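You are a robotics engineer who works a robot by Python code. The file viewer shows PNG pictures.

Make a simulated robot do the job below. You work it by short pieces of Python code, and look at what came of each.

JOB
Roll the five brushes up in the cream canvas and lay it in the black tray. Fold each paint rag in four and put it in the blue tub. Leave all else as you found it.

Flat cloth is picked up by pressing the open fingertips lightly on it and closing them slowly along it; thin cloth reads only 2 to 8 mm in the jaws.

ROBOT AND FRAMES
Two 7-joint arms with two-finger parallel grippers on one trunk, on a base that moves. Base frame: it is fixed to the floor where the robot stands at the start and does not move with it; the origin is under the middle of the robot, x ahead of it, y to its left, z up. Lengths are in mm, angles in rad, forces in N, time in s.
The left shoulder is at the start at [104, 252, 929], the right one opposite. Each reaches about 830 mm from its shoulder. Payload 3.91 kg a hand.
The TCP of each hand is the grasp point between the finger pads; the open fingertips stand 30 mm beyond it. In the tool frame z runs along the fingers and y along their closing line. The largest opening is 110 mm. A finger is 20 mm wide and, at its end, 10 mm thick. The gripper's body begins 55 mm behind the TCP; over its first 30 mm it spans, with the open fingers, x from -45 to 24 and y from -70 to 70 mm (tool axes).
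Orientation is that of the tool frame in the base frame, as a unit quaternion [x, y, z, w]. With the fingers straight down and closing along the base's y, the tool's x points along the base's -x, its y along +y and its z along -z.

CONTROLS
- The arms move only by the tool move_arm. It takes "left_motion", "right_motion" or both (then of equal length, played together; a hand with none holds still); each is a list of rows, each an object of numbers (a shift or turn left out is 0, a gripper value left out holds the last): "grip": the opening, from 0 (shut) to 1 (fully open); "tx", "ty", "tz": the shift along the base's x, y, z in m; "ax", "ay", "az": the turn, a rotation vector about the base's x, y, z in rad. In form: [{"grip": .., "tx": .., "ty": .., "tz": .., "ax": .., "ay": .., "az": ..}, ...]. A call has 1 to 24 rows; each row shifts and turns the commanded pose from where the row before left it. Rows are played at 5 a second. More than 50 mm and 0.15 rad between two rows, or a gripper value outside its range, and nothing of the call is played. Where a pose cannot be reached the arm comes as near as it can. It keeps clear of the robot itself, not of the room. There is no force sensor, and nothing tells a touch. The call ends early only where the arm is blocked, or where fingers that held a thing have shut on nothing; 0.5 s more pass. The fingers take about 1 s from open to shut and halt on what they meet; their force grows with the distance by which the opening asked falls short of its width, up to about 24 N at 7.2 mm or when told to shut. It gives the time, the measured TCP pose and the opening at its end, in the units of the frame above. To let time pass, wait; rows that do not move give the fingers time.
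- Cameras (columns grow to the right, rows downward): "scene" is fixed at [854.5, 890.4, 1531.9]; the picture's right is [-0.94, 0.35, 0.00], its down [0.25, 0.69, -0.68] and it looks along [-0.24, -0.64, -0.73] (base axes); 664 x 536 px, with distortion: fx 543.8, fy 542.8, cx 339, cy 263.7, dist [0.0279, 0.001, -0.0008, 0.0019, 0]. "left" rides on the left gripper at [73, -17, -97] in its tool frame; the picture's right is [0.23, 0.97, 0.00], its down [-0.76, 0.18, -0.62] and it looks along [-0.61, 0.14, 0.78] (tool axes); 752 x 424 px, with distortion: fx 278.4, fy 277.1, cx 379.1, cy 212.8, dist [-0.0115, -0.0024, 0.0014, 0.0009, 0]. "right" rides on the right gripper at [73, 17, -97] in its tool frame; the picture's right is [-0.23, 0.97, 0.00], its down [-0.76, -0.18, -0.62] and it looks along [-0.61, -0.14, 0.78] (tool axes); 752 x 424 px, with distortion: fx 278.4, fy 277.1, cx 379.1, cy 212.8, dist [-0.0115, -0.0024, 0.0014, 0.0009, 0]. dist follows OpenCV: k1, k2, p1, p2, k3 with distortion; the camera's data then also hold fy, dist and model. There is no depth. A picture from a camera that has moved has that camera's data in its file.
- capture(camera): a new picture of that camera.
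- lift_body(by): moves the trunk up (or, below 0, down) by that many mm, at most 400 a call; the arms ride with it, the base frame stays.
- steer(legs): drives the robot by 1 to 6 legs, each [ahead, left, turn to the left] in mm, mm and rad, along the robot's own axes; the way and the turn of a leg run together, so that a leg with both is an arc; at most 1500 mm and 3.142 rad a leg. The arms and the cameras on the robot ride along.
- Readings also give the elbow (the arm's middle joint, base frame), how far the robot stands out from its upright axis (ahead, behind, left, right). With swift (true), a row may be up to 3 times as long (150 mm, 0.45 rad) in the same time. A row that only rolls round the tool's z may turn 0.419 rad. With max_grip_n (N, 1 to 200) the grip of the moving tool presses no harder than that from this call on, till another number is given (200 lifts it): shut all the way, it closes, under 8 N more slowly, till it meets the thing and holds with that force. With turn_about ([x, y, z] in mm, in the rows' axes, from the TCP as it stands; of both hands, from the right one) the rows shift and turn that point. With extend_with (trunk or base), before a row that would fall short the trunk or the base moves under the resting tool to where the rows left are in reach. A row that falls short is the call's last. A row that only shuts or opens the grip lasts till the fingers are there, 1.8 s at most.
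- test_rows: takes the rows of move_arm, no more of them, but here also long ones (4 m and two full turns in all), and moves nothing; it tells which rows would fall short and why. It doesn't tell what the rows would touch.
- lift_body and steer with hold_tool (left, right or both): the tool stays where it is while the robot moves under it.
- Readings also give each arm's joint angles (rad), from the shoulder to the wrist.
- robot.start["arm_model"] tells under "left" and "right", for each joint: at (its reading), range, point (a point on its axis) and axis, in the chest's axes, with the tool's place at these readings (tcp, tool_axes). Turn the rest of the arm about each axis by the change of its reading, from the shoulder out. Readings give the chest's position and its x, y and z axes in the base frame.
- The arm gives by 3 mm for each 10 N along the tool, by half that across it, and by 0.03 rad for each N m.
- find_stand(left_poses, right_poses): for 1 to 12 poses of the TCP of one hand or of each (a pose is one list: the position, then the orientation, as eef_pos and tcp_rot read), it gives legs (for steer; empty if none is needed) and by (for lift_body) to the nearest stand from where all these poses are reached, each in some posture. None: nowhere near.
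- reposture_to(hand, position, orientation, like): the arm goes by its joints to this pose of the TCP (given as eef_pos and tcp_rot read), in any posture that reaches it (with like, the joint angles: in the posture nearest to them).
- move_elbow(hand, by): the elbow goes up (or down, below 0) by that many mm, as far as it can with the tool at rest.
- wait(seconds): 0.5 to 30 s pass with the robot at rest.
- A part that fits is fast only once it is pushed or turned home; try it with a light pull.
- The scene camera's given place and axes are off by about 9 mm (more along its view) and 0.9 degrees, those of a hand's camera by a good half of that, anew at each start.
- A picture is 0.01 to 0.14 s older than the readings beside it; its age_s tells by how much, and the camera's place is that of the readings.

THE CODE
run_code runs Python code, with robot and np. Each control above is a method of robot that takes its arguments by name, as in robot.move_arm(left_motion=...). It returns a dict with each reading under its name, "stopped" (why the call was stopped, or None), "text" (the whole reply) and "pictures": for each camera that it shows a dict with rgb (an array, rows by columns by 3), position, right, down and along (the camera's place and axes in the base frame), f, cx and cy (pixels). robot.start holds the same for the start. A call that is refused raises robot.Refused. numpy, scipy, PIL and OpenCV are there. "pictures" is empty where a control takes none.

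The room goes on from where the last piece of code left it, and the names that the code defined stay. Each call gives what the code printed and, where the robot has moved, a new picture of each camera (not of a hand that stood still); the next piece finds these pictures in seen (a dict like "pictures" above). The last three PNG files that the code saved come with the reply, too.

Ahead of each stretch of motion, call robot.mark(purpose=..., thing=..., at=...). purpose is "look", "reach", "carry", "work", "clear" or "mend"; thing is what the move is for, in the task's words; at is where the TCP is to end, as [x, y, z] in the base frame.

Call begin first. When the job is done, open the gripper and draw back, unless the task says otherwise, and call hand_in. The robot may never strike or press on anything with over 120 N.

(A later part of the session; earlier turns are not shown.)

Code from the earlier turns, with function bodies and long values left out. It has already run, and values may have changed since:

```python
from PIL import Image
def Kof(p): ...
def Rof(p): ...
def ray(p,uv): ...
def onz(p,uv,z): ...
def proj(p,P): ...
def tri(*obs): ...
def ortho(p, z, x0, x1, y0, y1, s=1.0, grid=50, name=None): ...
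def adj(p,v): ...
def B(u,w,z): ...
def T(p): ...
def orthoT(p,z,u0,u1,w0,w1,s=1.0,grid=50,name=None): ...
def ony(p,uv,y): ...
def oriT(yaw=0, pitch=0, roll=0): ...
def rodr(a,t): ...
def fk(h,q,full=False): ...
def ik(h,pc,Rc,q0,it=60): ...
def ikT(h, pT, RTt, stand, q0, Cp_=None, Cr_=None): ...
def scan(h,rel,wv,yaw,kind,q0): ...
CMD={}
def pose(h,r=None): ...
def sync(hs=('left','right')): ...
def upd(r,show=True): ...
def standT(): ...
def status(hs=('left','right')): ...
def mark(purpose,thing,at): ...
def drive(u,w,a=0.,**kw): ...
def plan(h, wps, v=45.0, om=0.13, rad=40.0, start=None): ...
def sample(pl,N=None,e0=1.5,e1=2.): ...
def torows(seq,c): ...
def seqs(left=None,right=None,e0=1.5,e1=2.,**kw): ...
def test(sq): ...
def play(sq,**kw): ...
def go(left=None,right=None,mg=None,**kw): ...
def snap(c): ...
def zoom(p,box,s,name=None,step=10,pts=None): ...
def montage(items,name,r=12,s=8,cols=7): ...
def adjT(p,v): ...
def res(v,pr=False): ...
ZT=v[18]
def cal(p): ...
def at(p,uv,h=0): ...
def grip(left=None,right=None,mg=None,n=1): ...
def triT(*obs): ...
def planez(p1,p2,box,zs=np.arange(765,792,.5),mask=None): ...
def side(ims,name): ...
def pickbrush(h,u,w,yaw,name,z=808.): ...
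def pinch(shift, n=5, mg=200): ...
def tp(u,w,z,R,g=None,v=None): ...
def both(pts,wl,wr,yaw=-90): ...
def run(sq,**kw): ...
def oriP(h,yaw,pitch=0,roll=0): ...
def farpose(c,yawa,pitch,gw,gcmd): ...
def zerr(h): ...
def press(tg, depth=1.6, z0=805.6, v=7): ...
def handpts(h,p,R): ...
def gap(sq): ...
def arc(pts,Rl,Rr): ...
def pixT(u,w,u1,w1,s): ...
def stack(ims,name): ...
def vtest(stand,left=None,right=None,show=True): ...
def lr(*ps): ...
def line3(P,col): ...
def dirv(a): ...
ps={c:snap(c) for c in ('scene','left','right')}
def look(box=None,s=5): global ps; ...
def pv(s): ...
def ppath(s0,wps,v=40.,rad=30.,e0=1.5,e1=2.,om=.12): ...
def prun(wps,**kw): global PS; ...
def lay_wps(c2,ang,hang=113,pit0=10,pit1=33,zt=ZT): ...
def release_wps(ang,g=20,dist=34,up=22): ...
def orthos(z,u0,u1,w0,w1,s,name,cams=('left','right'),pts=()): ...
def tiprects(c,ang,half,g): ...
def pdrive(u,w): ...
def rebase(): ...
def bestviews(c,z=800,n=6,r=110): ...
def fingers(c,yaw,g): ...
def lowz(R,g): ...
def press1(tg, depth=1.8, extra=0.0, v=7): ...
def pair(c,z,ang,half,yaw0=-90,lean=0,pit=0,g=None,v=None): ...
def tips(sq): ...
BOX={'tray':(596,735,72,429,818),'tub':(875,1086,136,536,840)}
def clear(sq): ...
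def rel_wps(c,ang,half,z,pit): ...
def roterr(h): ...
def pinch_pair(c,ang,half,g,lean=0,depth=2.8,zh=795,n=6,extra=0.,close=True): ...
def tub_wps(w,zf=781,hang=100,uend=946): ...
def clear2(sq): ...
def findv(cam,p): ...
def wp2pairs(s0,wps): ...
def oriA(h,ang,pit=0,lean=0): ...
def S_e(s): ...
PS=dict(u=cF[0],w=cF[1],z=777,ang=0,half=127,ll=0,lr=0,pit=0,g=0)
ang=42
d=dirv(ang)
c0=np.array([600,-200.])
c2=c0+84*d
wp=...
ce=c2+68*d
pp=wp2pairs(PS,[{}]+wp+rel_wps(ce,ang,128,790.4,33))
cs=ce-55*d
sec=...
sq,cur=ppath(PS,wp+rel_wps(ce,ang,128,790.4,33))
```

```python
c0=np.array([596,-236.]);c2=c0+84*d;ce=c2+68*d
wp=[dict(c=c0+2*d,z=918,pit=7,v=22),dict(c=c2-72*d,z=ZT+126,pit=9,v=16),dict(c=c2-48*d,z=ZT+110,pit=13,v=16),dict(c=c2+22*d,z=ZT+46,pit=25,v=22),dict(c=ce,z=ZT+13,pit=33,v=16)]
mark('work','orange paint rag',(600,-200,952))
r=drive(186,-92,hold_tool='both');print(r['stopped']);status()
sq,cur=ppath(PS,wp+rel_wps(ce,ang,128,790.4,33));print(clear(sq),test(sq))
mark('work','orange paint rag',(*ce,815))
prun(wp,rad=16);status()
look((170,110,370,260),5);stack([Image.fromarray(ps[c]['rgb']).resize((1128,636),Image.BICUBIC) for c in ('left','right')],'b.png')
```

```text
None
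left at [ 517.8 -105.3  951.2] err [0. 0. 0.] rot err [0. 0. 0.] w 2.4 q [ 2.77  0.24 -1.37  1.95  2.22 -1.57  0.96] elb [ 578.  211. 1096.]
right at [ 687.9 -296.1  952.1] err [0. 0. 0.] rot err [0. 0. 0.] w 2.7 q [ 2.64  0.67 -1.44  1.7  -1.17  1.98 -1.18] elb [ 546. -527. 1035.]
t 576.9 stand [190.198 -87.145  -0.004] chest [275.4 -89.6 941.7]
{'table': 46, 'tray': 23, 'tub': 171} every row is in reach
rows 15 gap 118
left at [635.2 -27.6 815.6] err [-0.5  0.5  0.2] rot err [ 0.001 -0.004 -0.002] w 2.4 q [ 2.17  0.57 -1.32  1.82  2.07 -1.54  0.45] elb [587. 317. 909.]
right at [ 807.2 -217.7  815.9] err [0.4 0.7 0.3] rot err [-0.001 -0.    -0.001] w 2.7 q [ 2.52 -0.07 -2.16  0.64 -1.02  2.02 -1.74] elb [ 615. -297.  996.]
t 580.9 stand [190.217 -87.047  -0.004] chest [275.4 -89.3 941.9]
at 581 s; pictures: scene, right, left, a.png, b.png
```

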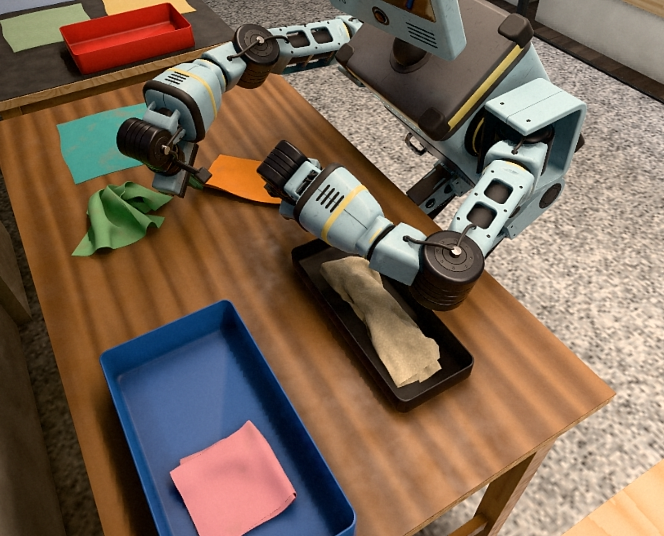

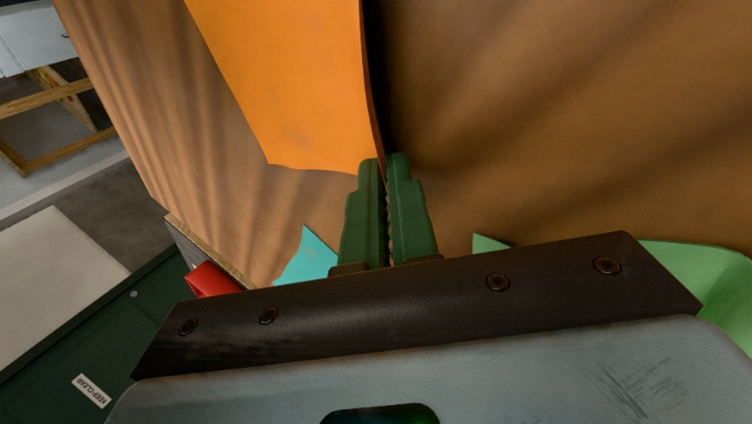

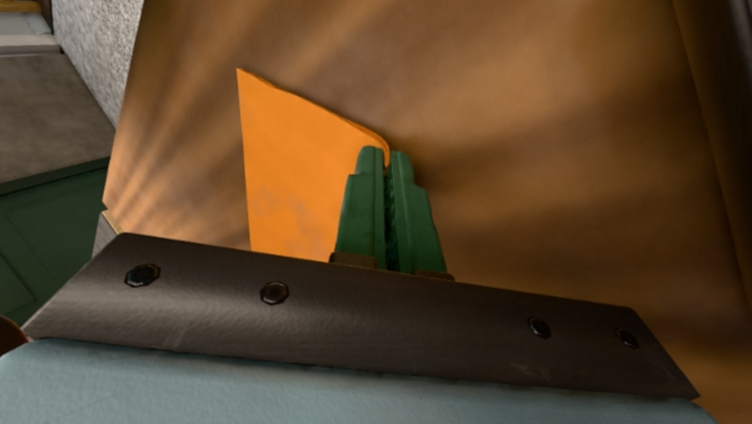

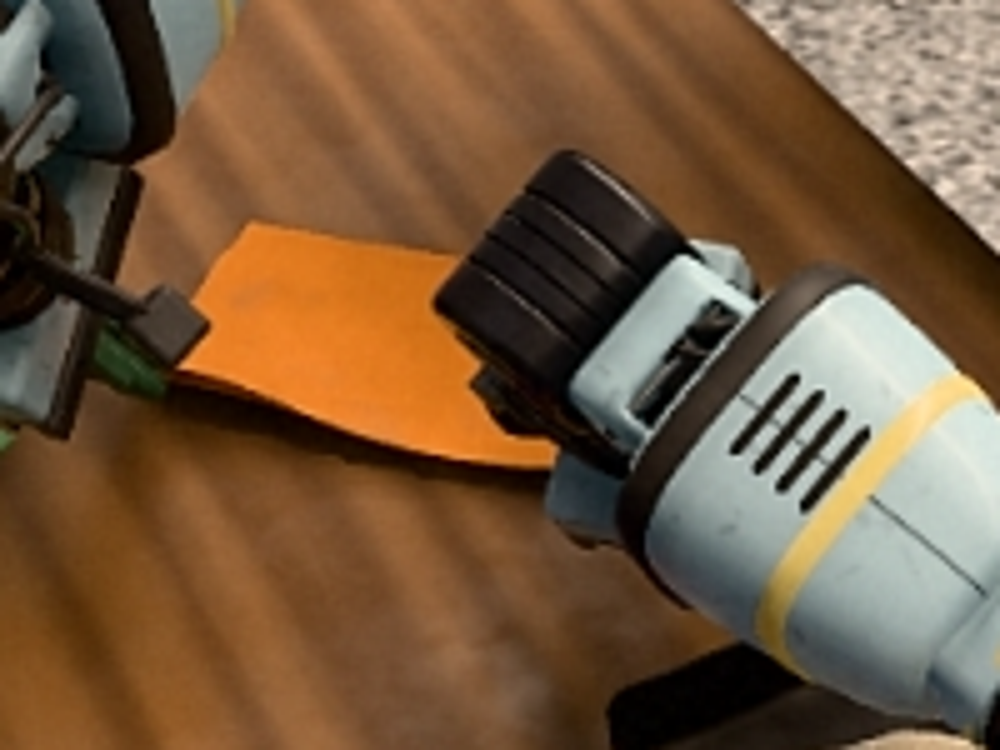

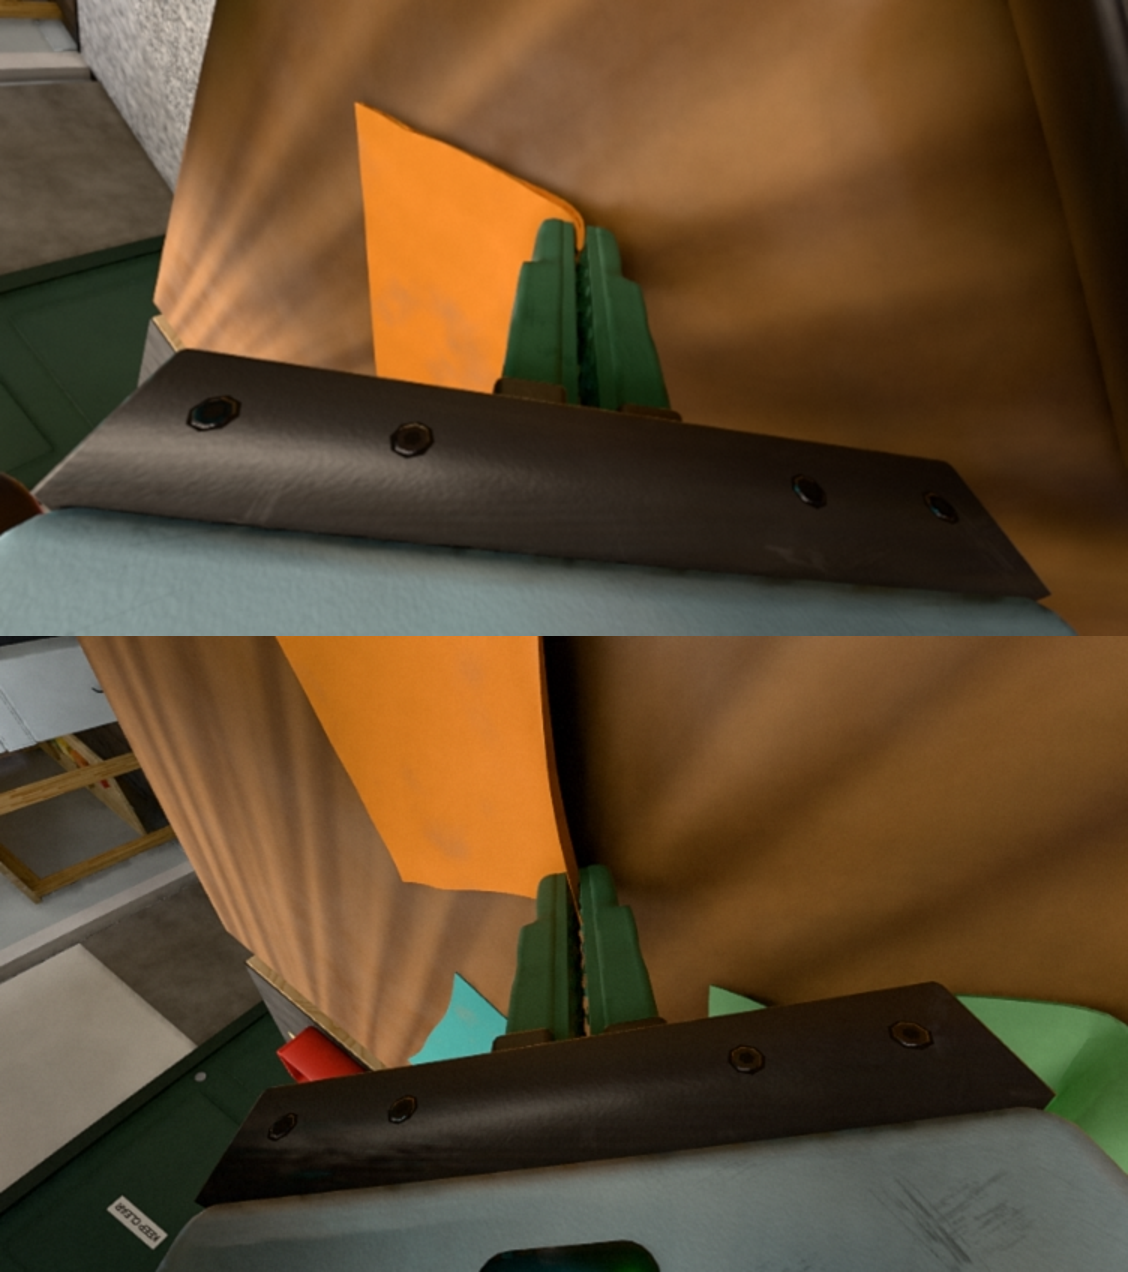

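```python
cs=ce-52*d
mark('reach','orange paint rag',(*cs,860))
wq=rel_wps(ce,ang,128,790.4,33)+[dict(c=cs,z=862,ang=-3,half=92,ll=6,lr=12,pit=0,g=50,v=36),dict(z=832,ang=-48,half=58,ll=10,lr=20,g=64,v=34)]
sq,cur=ppath(PS,wq,rad=20);print(clear(sq))
prun(wq,rad=20);status()
look((170,110,370,260),5);stack([Image.fromarray(ps[c]['rgb']).resize((1128,636),Image.BICUBIC) for c in ('left','right')],'b.png')
orthos(781,480,860,-360,20,2.1,'c.png',cams=('left','right'),pts=tiprects(cs,-48,54,64))
```

```text
{'table': 45, 'tray': 23, 'tub': 171}
rows 24 gap 55
left at [ 717.2 -127.   861.4] err [-0.3  0.  -0.1] rot err [-0.004  0.003 -0.   ] w 63.8 q [ 2.33  0.1  -1.29  1.34  1.74 -1.8  -1.11] elb [625. 165. 960.]
right at [ 620.  -214.3  860. ] err [ 0.4  0.5 -0.2] rot err [ 0.003 -0.001 -0.   ] w 64.5 q [ 2.64  0.81 -1.58  2.31 -1.45  1.34  0.8 ] elb [ 522. -563. 1022.]
t 586.4 stand [190.217 -87.047  -0.004] chest [275.5 -89.5 941.7]
at 586 s; pictures: scene, right, left, a.png, b.png, c.png
```

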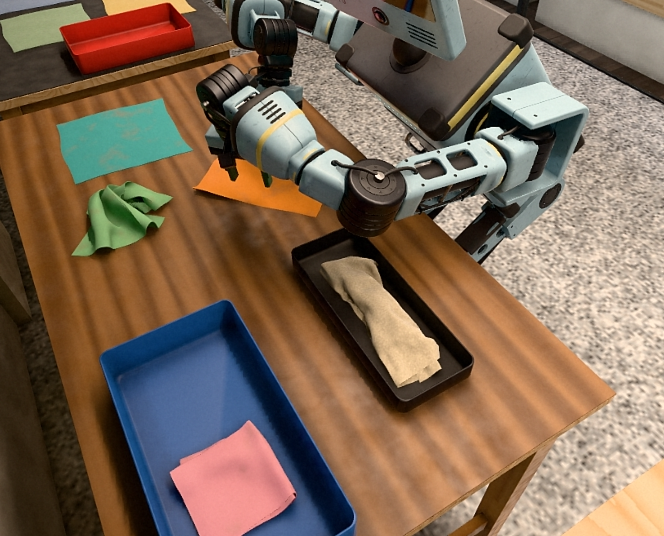

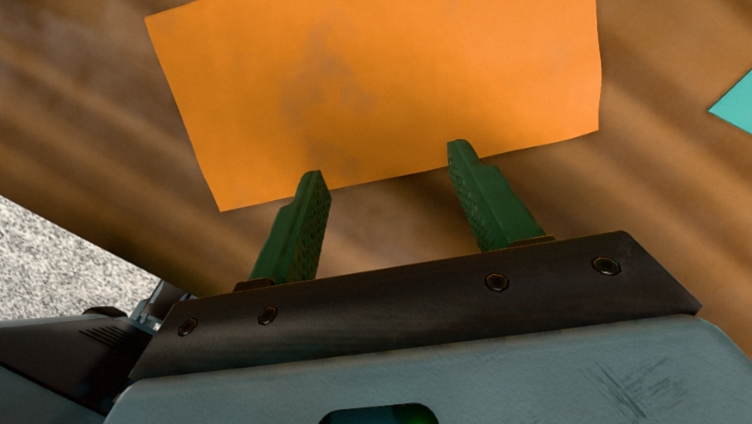

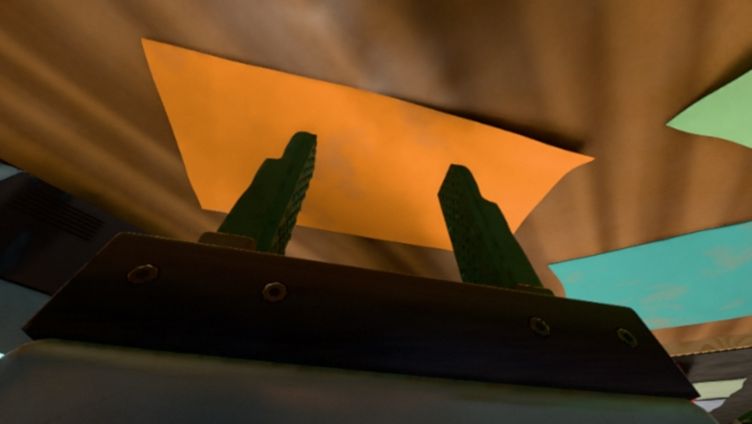

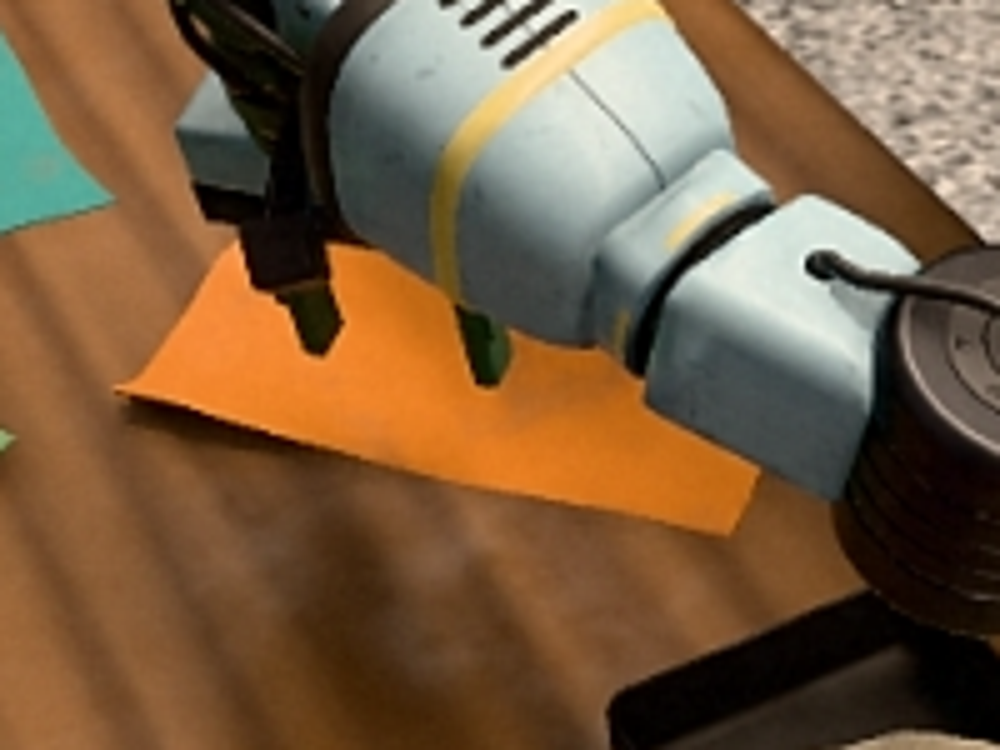

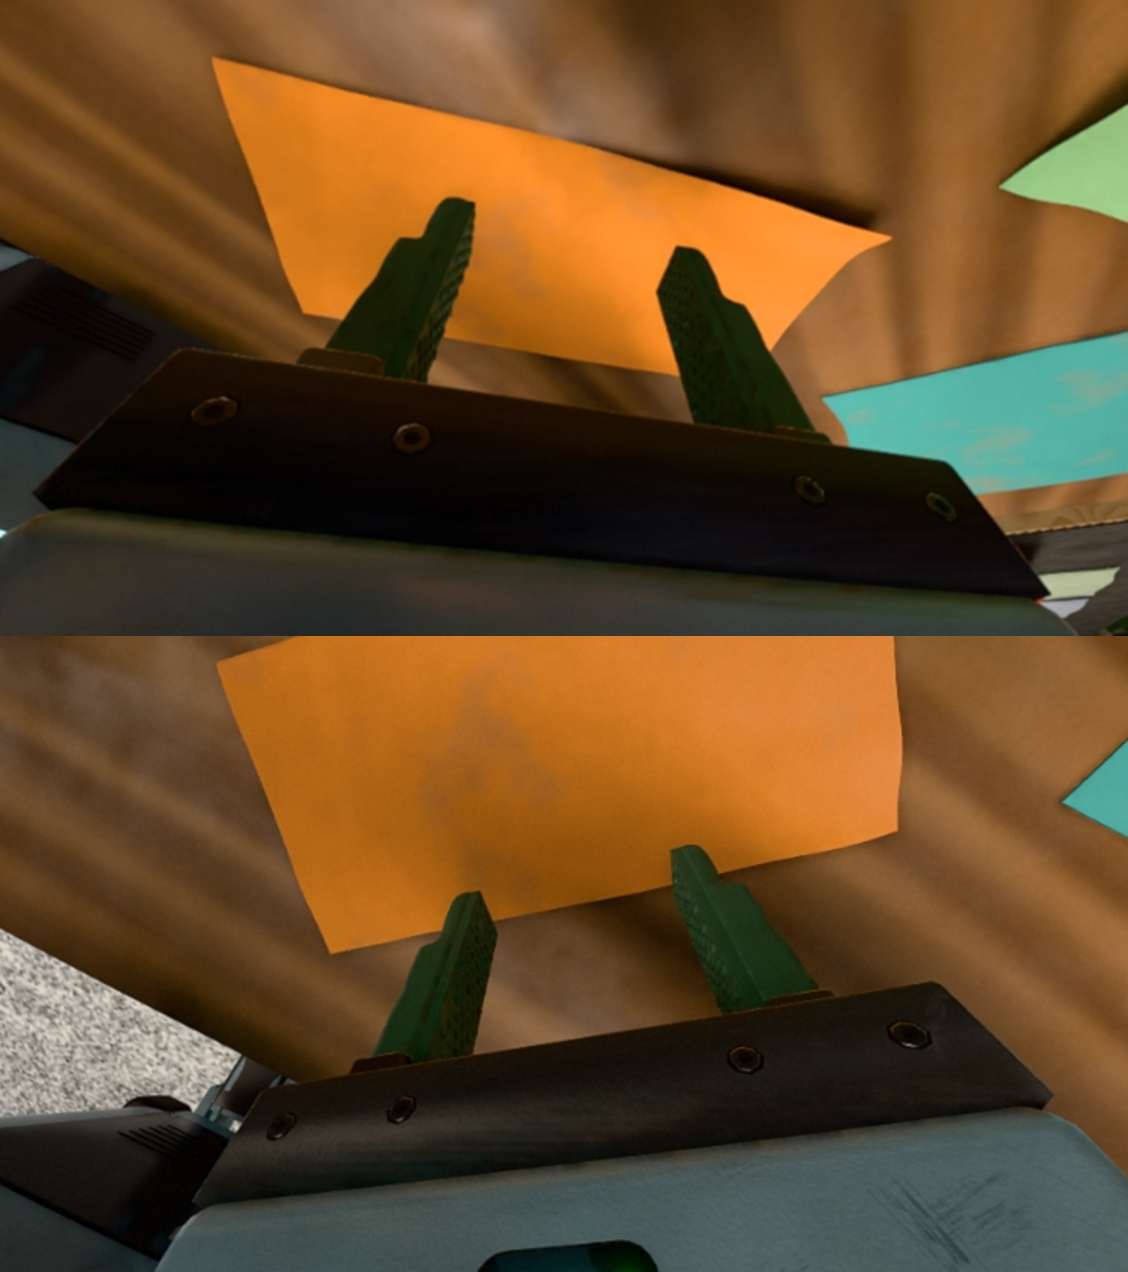

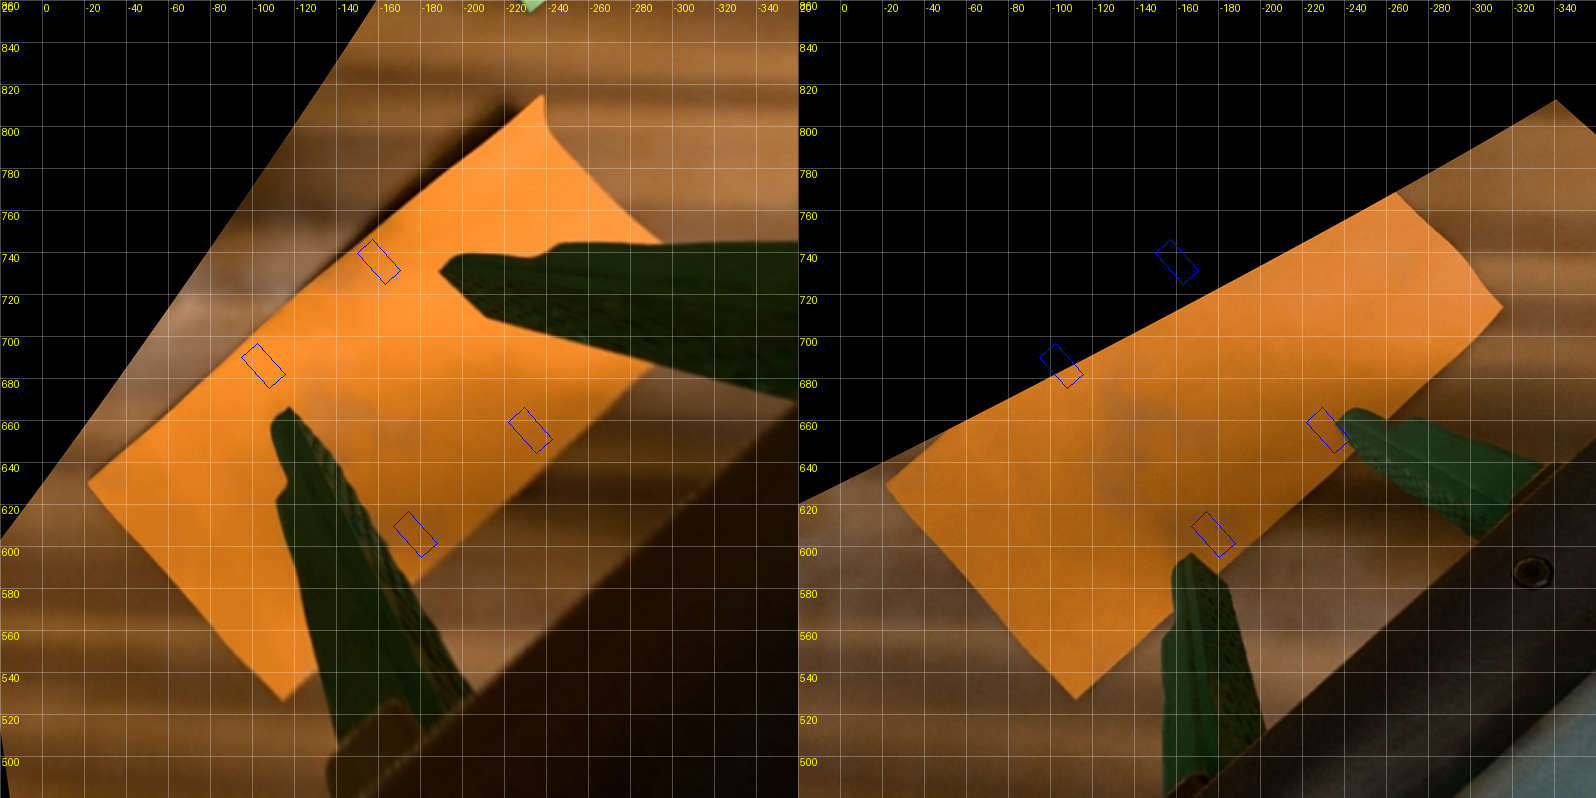

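```python
cS=np.array([673.5,-167.])
mark('reach','orange paint rag',(*cS,808))
pinch_pair(cS,-48,52,64,lean=(10,20),depth=2.8,n=7)
PS=dict(u=cS[0],w=cS[1],z=779,ang=-48,half=52,ll=10,lr=20,pit=0,g=0)
look((200,120,380,260),5);side([zoom(ps[c],(130,30,630,280),1.6,step=0) for c in ('left','right')],'b.png')
```

```text
give {'left': 3.2, 'right': 5.6} z {'left': 808.8, 'right': 810.3} tilt {'left': -0.0069, 'right': -0.0023}
give {'left': 3.2, 'right': 2.9} z {'left': 808.8, 'right': 810.4} tilt {'left': -0.0061, 'right': -0.0035}
left at [ 715.3 -128.4  808.7] err [-0.9  0.6  2.9] rot err [-0.001 -0.001 -0.   ] w 7.1 q [ 2.25  0.12 -1.35  1.4   1.68 -1.71 -1.1 ] elb [626. 171. 933.]
right at [ 626.5 -208.1  811.6] err [-0.8  0.6  3.9] rot err [ 0.004 -0.009  0.003] w 8.5 q [ 2.55  0.79 -1.66  2.34 -1.61  1.27  0.84] elb [ 534. -558. 1000.]
t 597.2 stand [190.217 -87.047  -0.004] chest [274.4 -89.7 943. ]
at 597 s; pictures: scene, right, left, a.png, b.png
```

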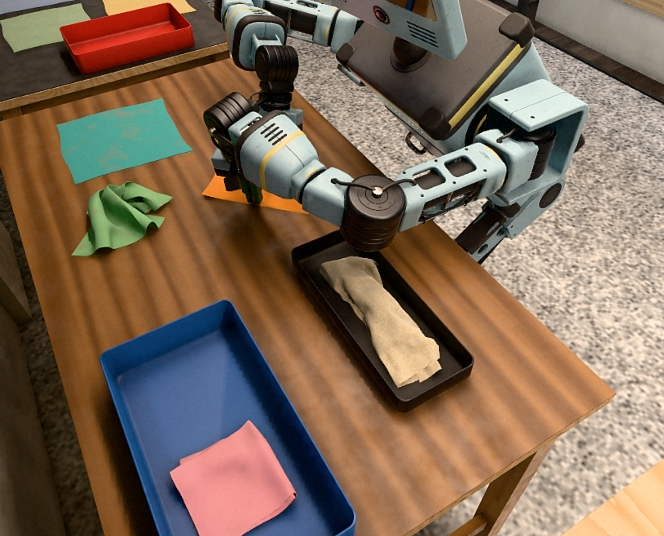

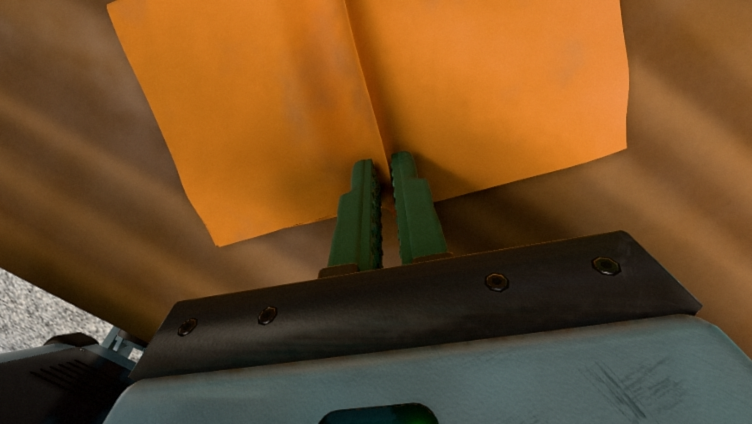

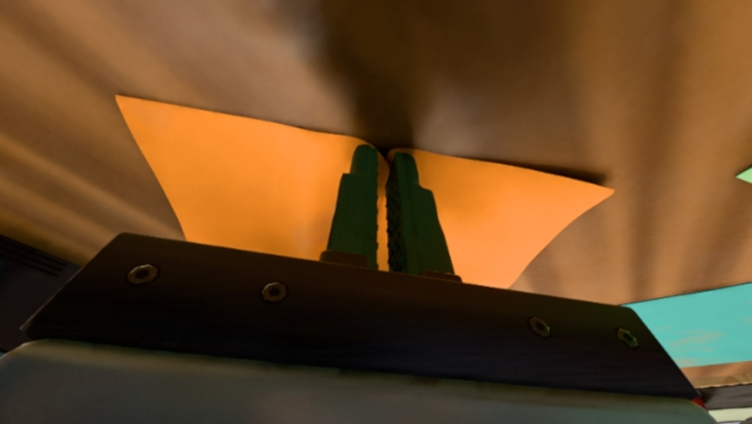

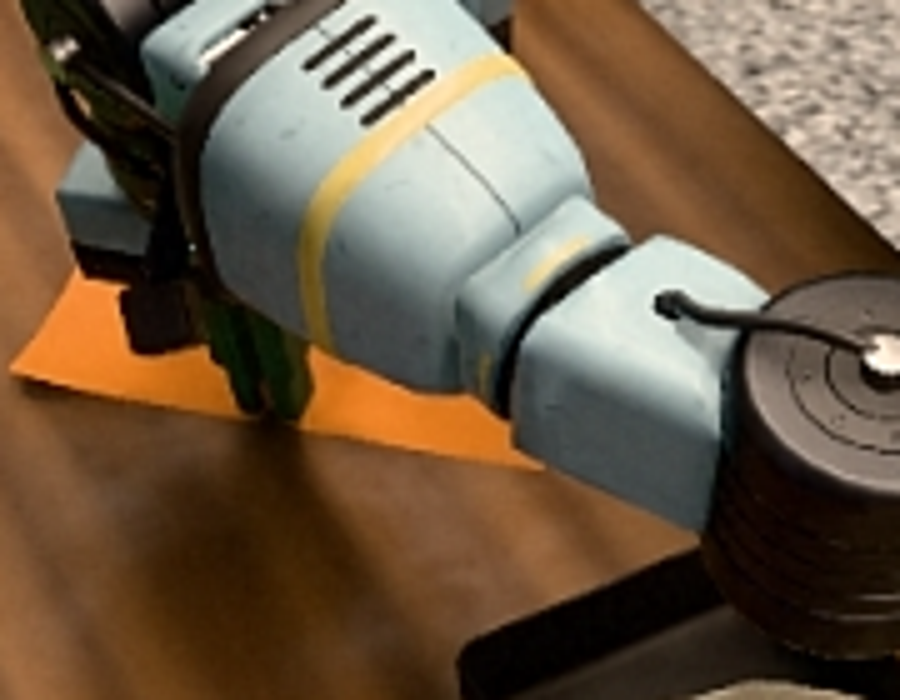

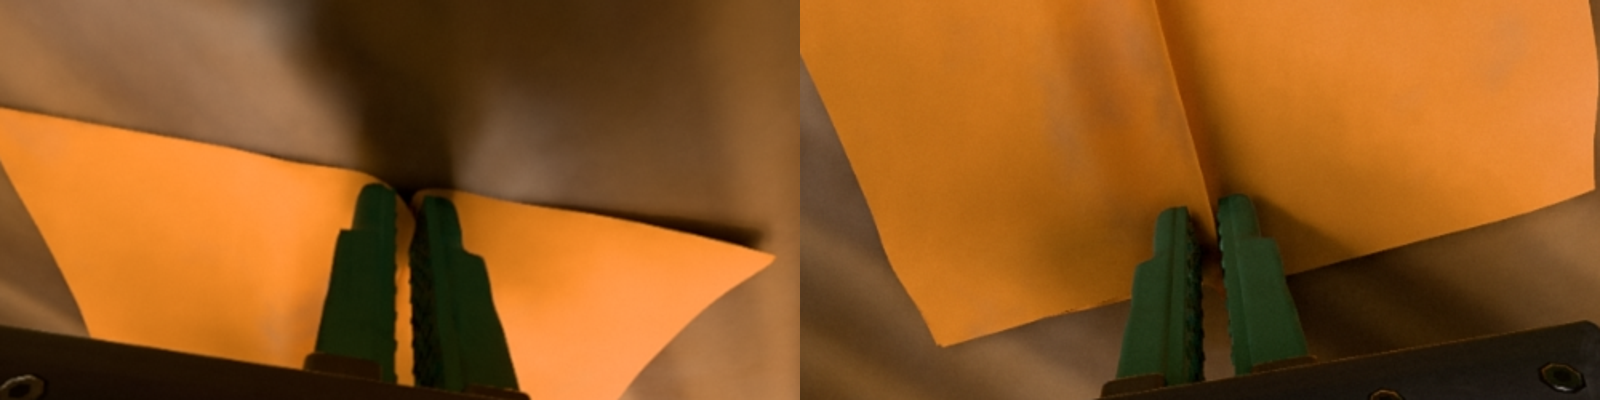

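```python
mark('work','orange paint rag',(740,-80,990))
prun([dict(z=815,v=16),dict(c=(682,-158),z=900,ang=-42,pit=-4,v=28),dict(c=(750,-77),z=962,ang=0,pit=-20,v=32)]);status()
look((160,90,360,270),5);side([zoom(ps[c],(230,0,530,280),2.6,step=0) for c in ('left','right')],'b.png')
```

```text
rows 14 gap 43
left at [740.1 -20.1 989.5] err [-0.1 -0.3 -0.4] rot err [-0.001 -0.004  0.   ] w 4.1 q [ 2.62  0.45 -1.31  1.66  1.66 -1.67 -0.34] elb [ 582.  280. 1044.]
right at [ 740.3 -138.5  987.9] err [-0.1  0.8 -0.6] rot err [-0.001  0.002  0.003] w 5.0 q [ 2.6   0.48 -1.31  1.68 -1.43  1.5  -0.36] elb [ 579. -470. 1038.]
t 600.5 stand [190.217 -87.047  -0.004] chest [275.5 -89.4 941.7]
at 601 s; pictures: scene, right, left, a.png, b.png
```

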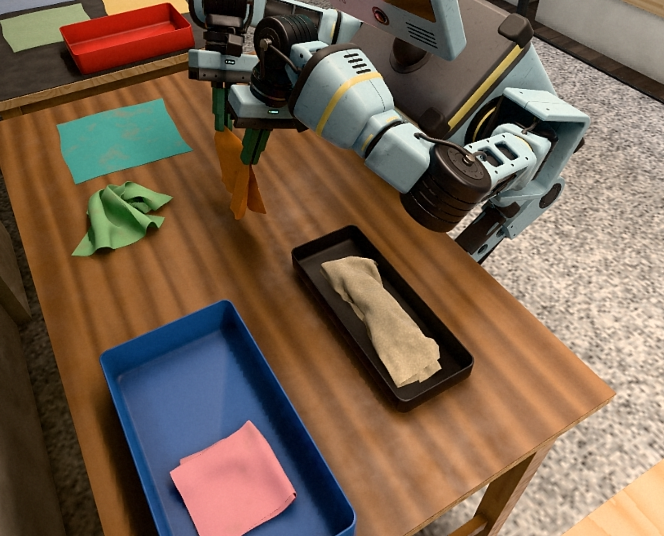

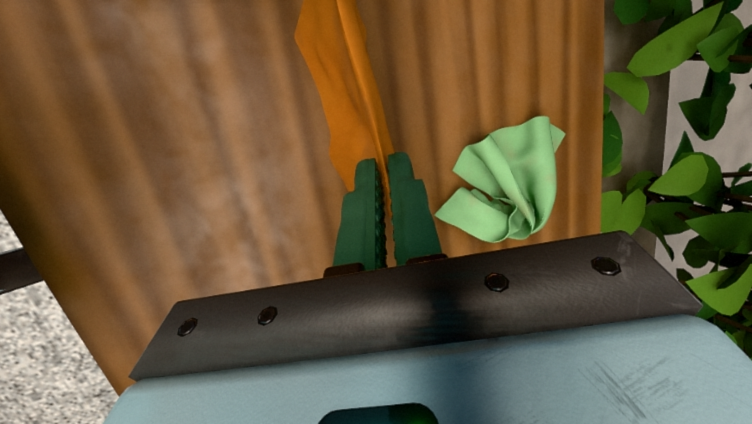

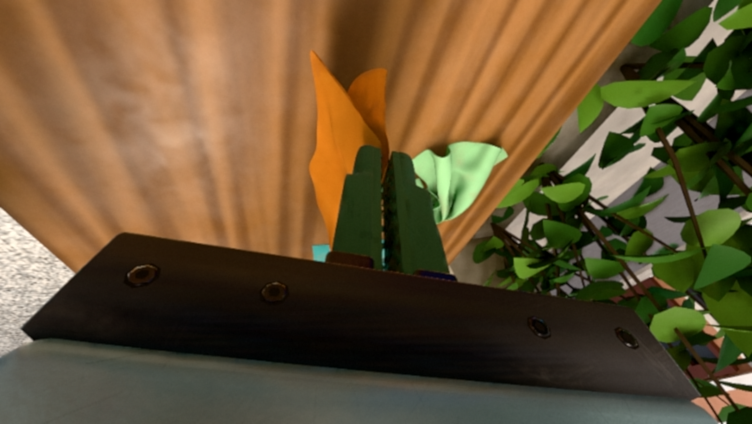

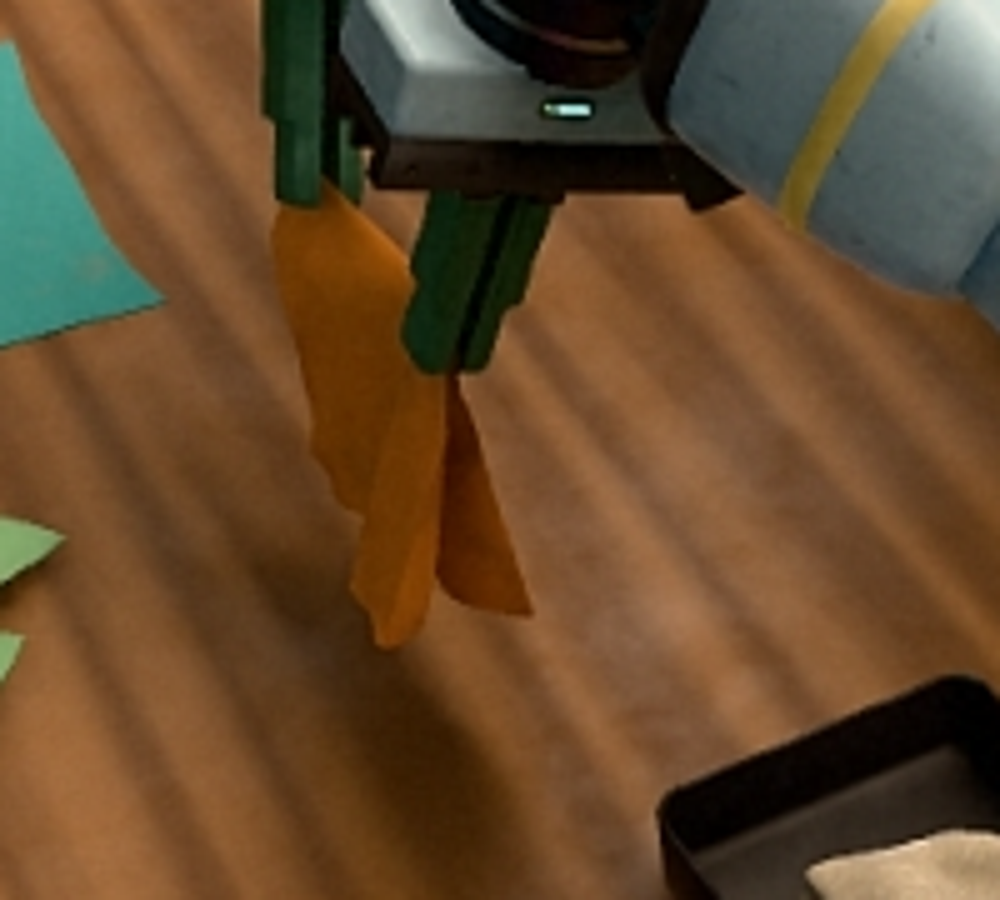

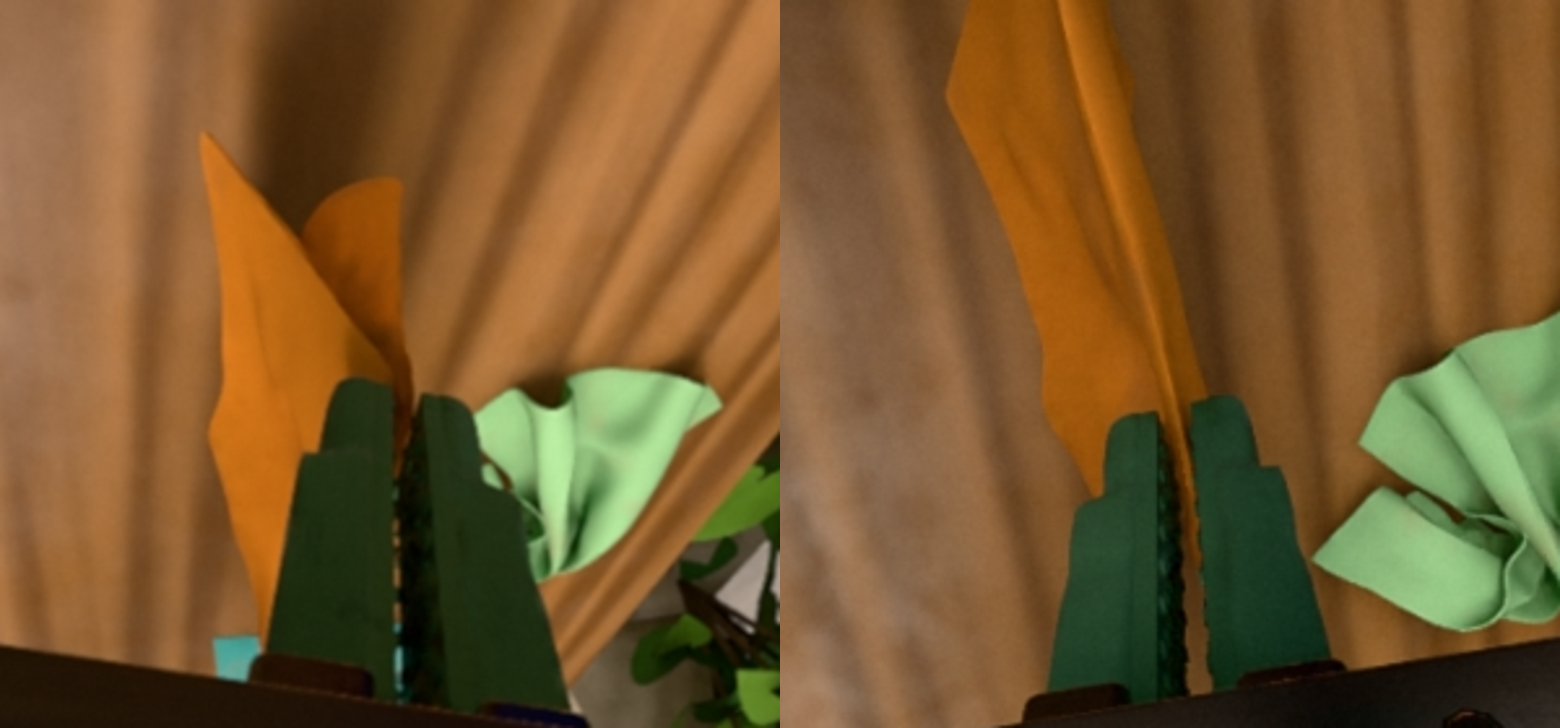

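```python
print(triT((ps['left'],(307,50)),(ps['scene'],(266,213))),triT((ps['left'],(384,68)),(ps['scene'],(238,219.5))))
print(triT((ps['left'],(311,168)),(ps['right'],(295,36))))
for h in CMD: print(pose(h)[0]+30*pose(h)[1][:,2])
def tubw(w,zf,hang,u0=1058,uend=934):
    return [dict(c=(1030,w),z=max(zf+hang+60,840+hang+15),pit=-38,ang=0,v=32),dict(c=(u0,w),z=zf+hang+12,pit=-42,v=18),dict(c=(u0-10,w),z=zf+hang-3,pit=-42,v=10),dict(c=(u0-42,w),z=zf+hang-8,pit=-40,v=14),dict(c=(uend+42,w),z=zf+70,pit=-30,v=16),dict(c=(uend,w),z=zf+20,pit=-13,v=14)]
wt=tubw(240,781,108)
pp=wp2pairs(dict(PS,u=806,w=235),[{}]+wt)
vtest((246,225),**lr(*pp))
sq,cur=ppath(dict(PS,u=806,w=235),wt);print(clear2(sq))
```

```text
(array([731.1, -22.3, 834.4]), [0.4, 0.4]) (array([788.3, -23.2, 845.7]), [1.3, 1.3])
(array([723. , -49.9, 933.9]), [2.8, 2.8])
[750.048 -25.323 961.684]
[ 749.763 -128.204  961.366]
(246, 225) gaps [43, 43, 43, 43, 43, 43, 43] -> every row is in reach
{'left': 19, 'right': 19}
at 604 s; pictures: scene
```

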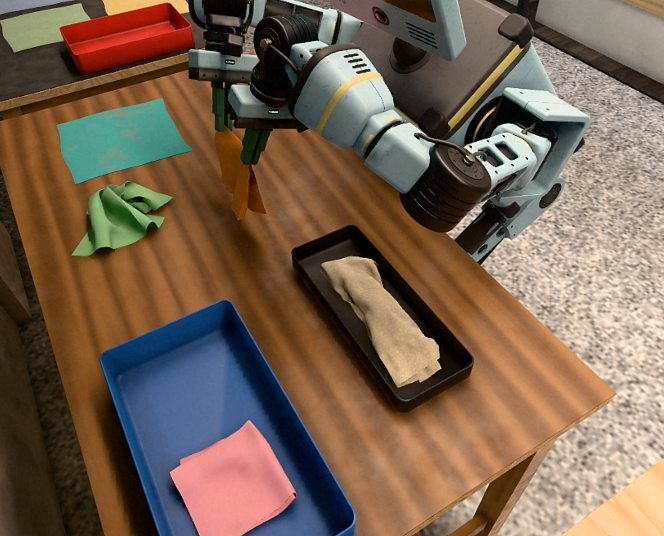

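```python
mark('carry','orange paint rag',(1028,240,1000))
pdrive(244,225);rebase();status()
prun([dict(c=(850,238),z=982,pit=-27,ang=0,v=30),dict(c=(1022,240),z=978,pit=-38,v=36)])
status()
look((90,200,330,480),3.5);side([zoom(ps[c],(130,0,630,280),1.6,step=0) for c in ('left','right')],'b.png')
```

```text
None [ 49.93  313.893]
left at [793.4 301.7 989.3] err [-0.2 -0.5 -0.6] rot err [-0.002 -0.    -0.   ] w 4.1 q [ 2.62  0.45 -1.31  1.66  1.67 -1.67 -0.34] elb [ 634.  600. 1044.]
right at [795.  183.4 988. ] err [ 0.1  0.6 -0.5] rot err [-0.002  0.001  0.   ] w 5.0 q [ 2.6   0.48 -1.31  1.68 -1.43  1.5  -0.36] elb [ 635. -150. 1038.]
t 607.7 stand [240.147 226.846  -0.001] chest [329.5 228.9 941.9]
rows 8 gap 43
left at [1003.1  295.7 1000.8] err [-0.9 -1.5 -0.7] rot err [-0.001  0.    -0.004] w 4.1 q [ 2.56  0.14 -1.36  0.85  1.35 -1.35 -0.91] elb [ 660.  500. 1033.]
right at [1003.7  177.5  999.7] err [-1.  -0.3 -0.5] rot err [-0.002  0.005  0.003] w 4.9 q [ 2.54  0.18 -1.35  0.88 -1.67  1.23 -0.97] elb [ 663.  -56. 1026.]
t 610.0 stand [239.993 226.569  -0.001] chest [329.  228.2 941.9]
at 610 s; pictures: scene, right, left, a.png, b.png
```

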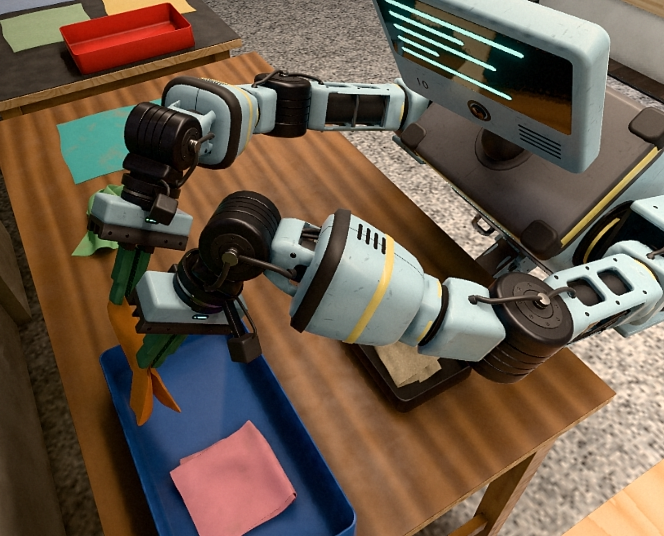

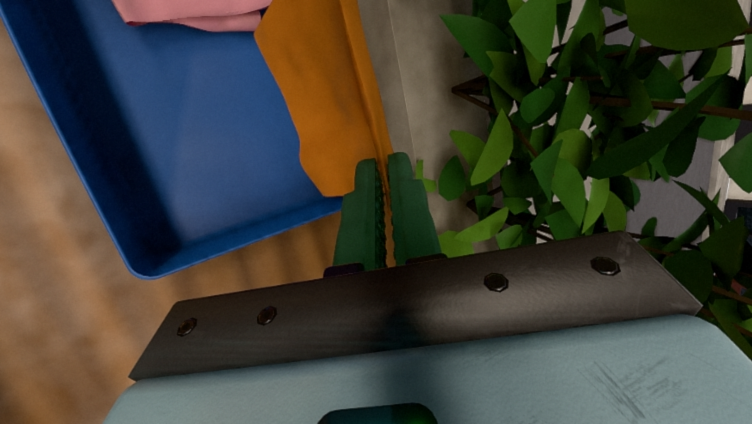

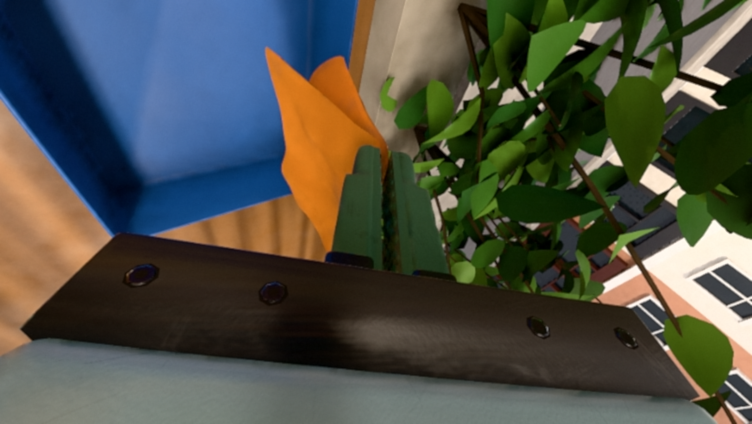

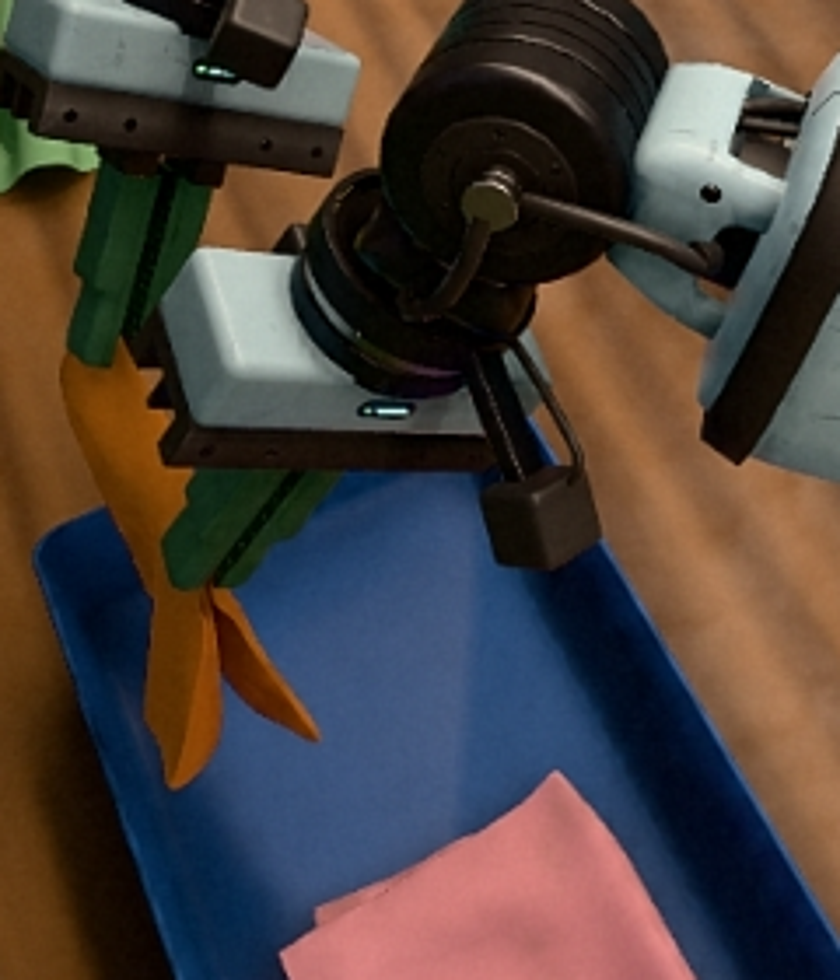

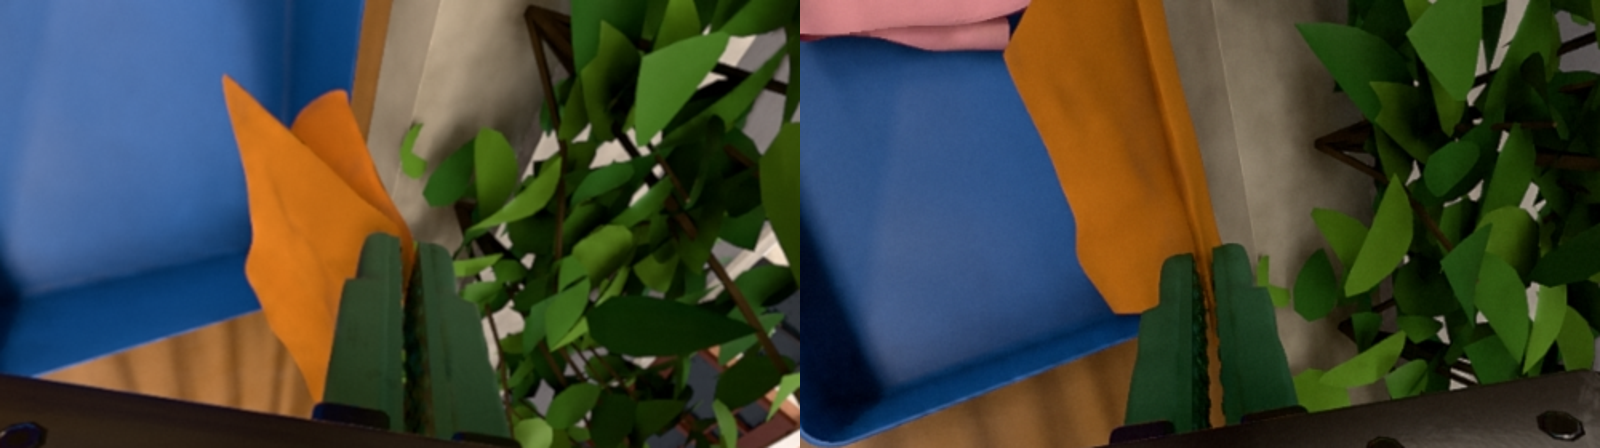

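```python
print(triT((ps['left'],(270,46)),(ps['scene'],(181,412))),triT((ps['left'],(344,56)),(ps['scene'],(140,425.5))))
wt=[dict(c=(1026,240),z=950,pit=-40,v=18),dict(c=(1054,240),z=922,pit=-42,v=16),dict(c=(1048,240),z=904,pit=-42,v=10),dict(c=(1016,240),z=899,pit=-40,v=14),dict(c=(976,240),z=872,pit=-32,v=16),dict(c=(946,240),z=832,pit=-21,v=16),dict(c=(931,240),z=801,pit=-12,v=12)]
sq,cur=ppath(PS,wt,rad=14);print(len(sq['left']),clear2(sq),test(sq))
```

```text
(array([1011.5,  299.6,  856.3]), [1.5, 1.5]) (array([1063. ,  296.3,  866.6]), [1.4, 1.4])
18 {'left': 18, 'right': 17} every row is in reach
at 614 s; pictures: scene
```

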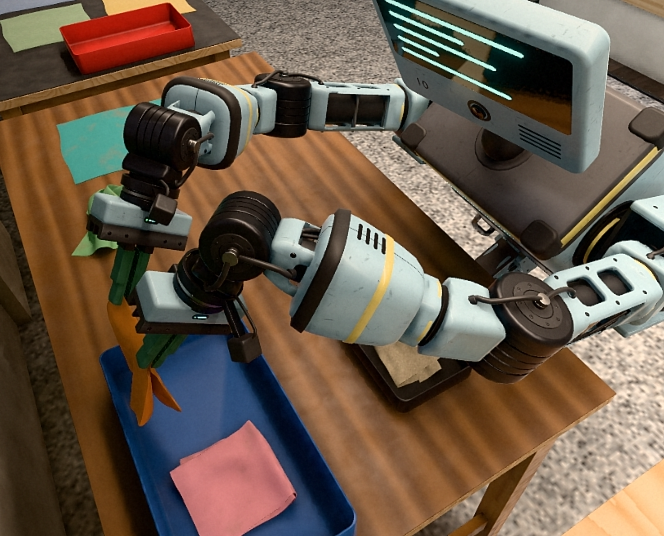

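```python
wt=[dict(c=(1026,240),z=944,pit=-40,v=18),dict(c=(1053,240),z=918,pit=-42,v=16),dict(c=(1047,240),z=900,pit=-42,v=10),dict(c=(1016,240),z=894,pit=-40,v=14),dict(c=(976,240),z=867,pit=-32,v=16),dict(c=(946,240),z=829,pit=-21,v=16),dict(c=(931,240),z=801,pit=-12,v=12)]
mark('carry','orange paint rag',(931,240,830))
prun(wt,rad=14);status()
look((90,250,330,480),4);stack([Image.fromarray(ps[c]['rgb']).resize((1128,636),Image.BICUBIC) for c in ('left','right')],'b.png')
```

```text
rows 18 gap 43
left at [924.4 295.5 829.3] err [-0.7 -1.7 -0.7] rot err [-0.002 -0.001 -0.001] w 3.8 q [ 2.34  0.27 -1.44  1.15  1.54 -1.48 -0.72] elb [671. 543. 960.]
right at [924.9 177.9 828. ] err [-0.3  0.1 -0.6] rot err [0.003 0.002 0.005] w 4.8 q [ 2.31  0.32 -1.42  1.18 -1.51  1.35 -0.74] elb [670. -99. 950.]
t 618.2 stand [239.993 226.569  -0.001] chest [329.1 228.2 941.7]
at 618 s; pictures: scene, right, left, a.png, b.png
```

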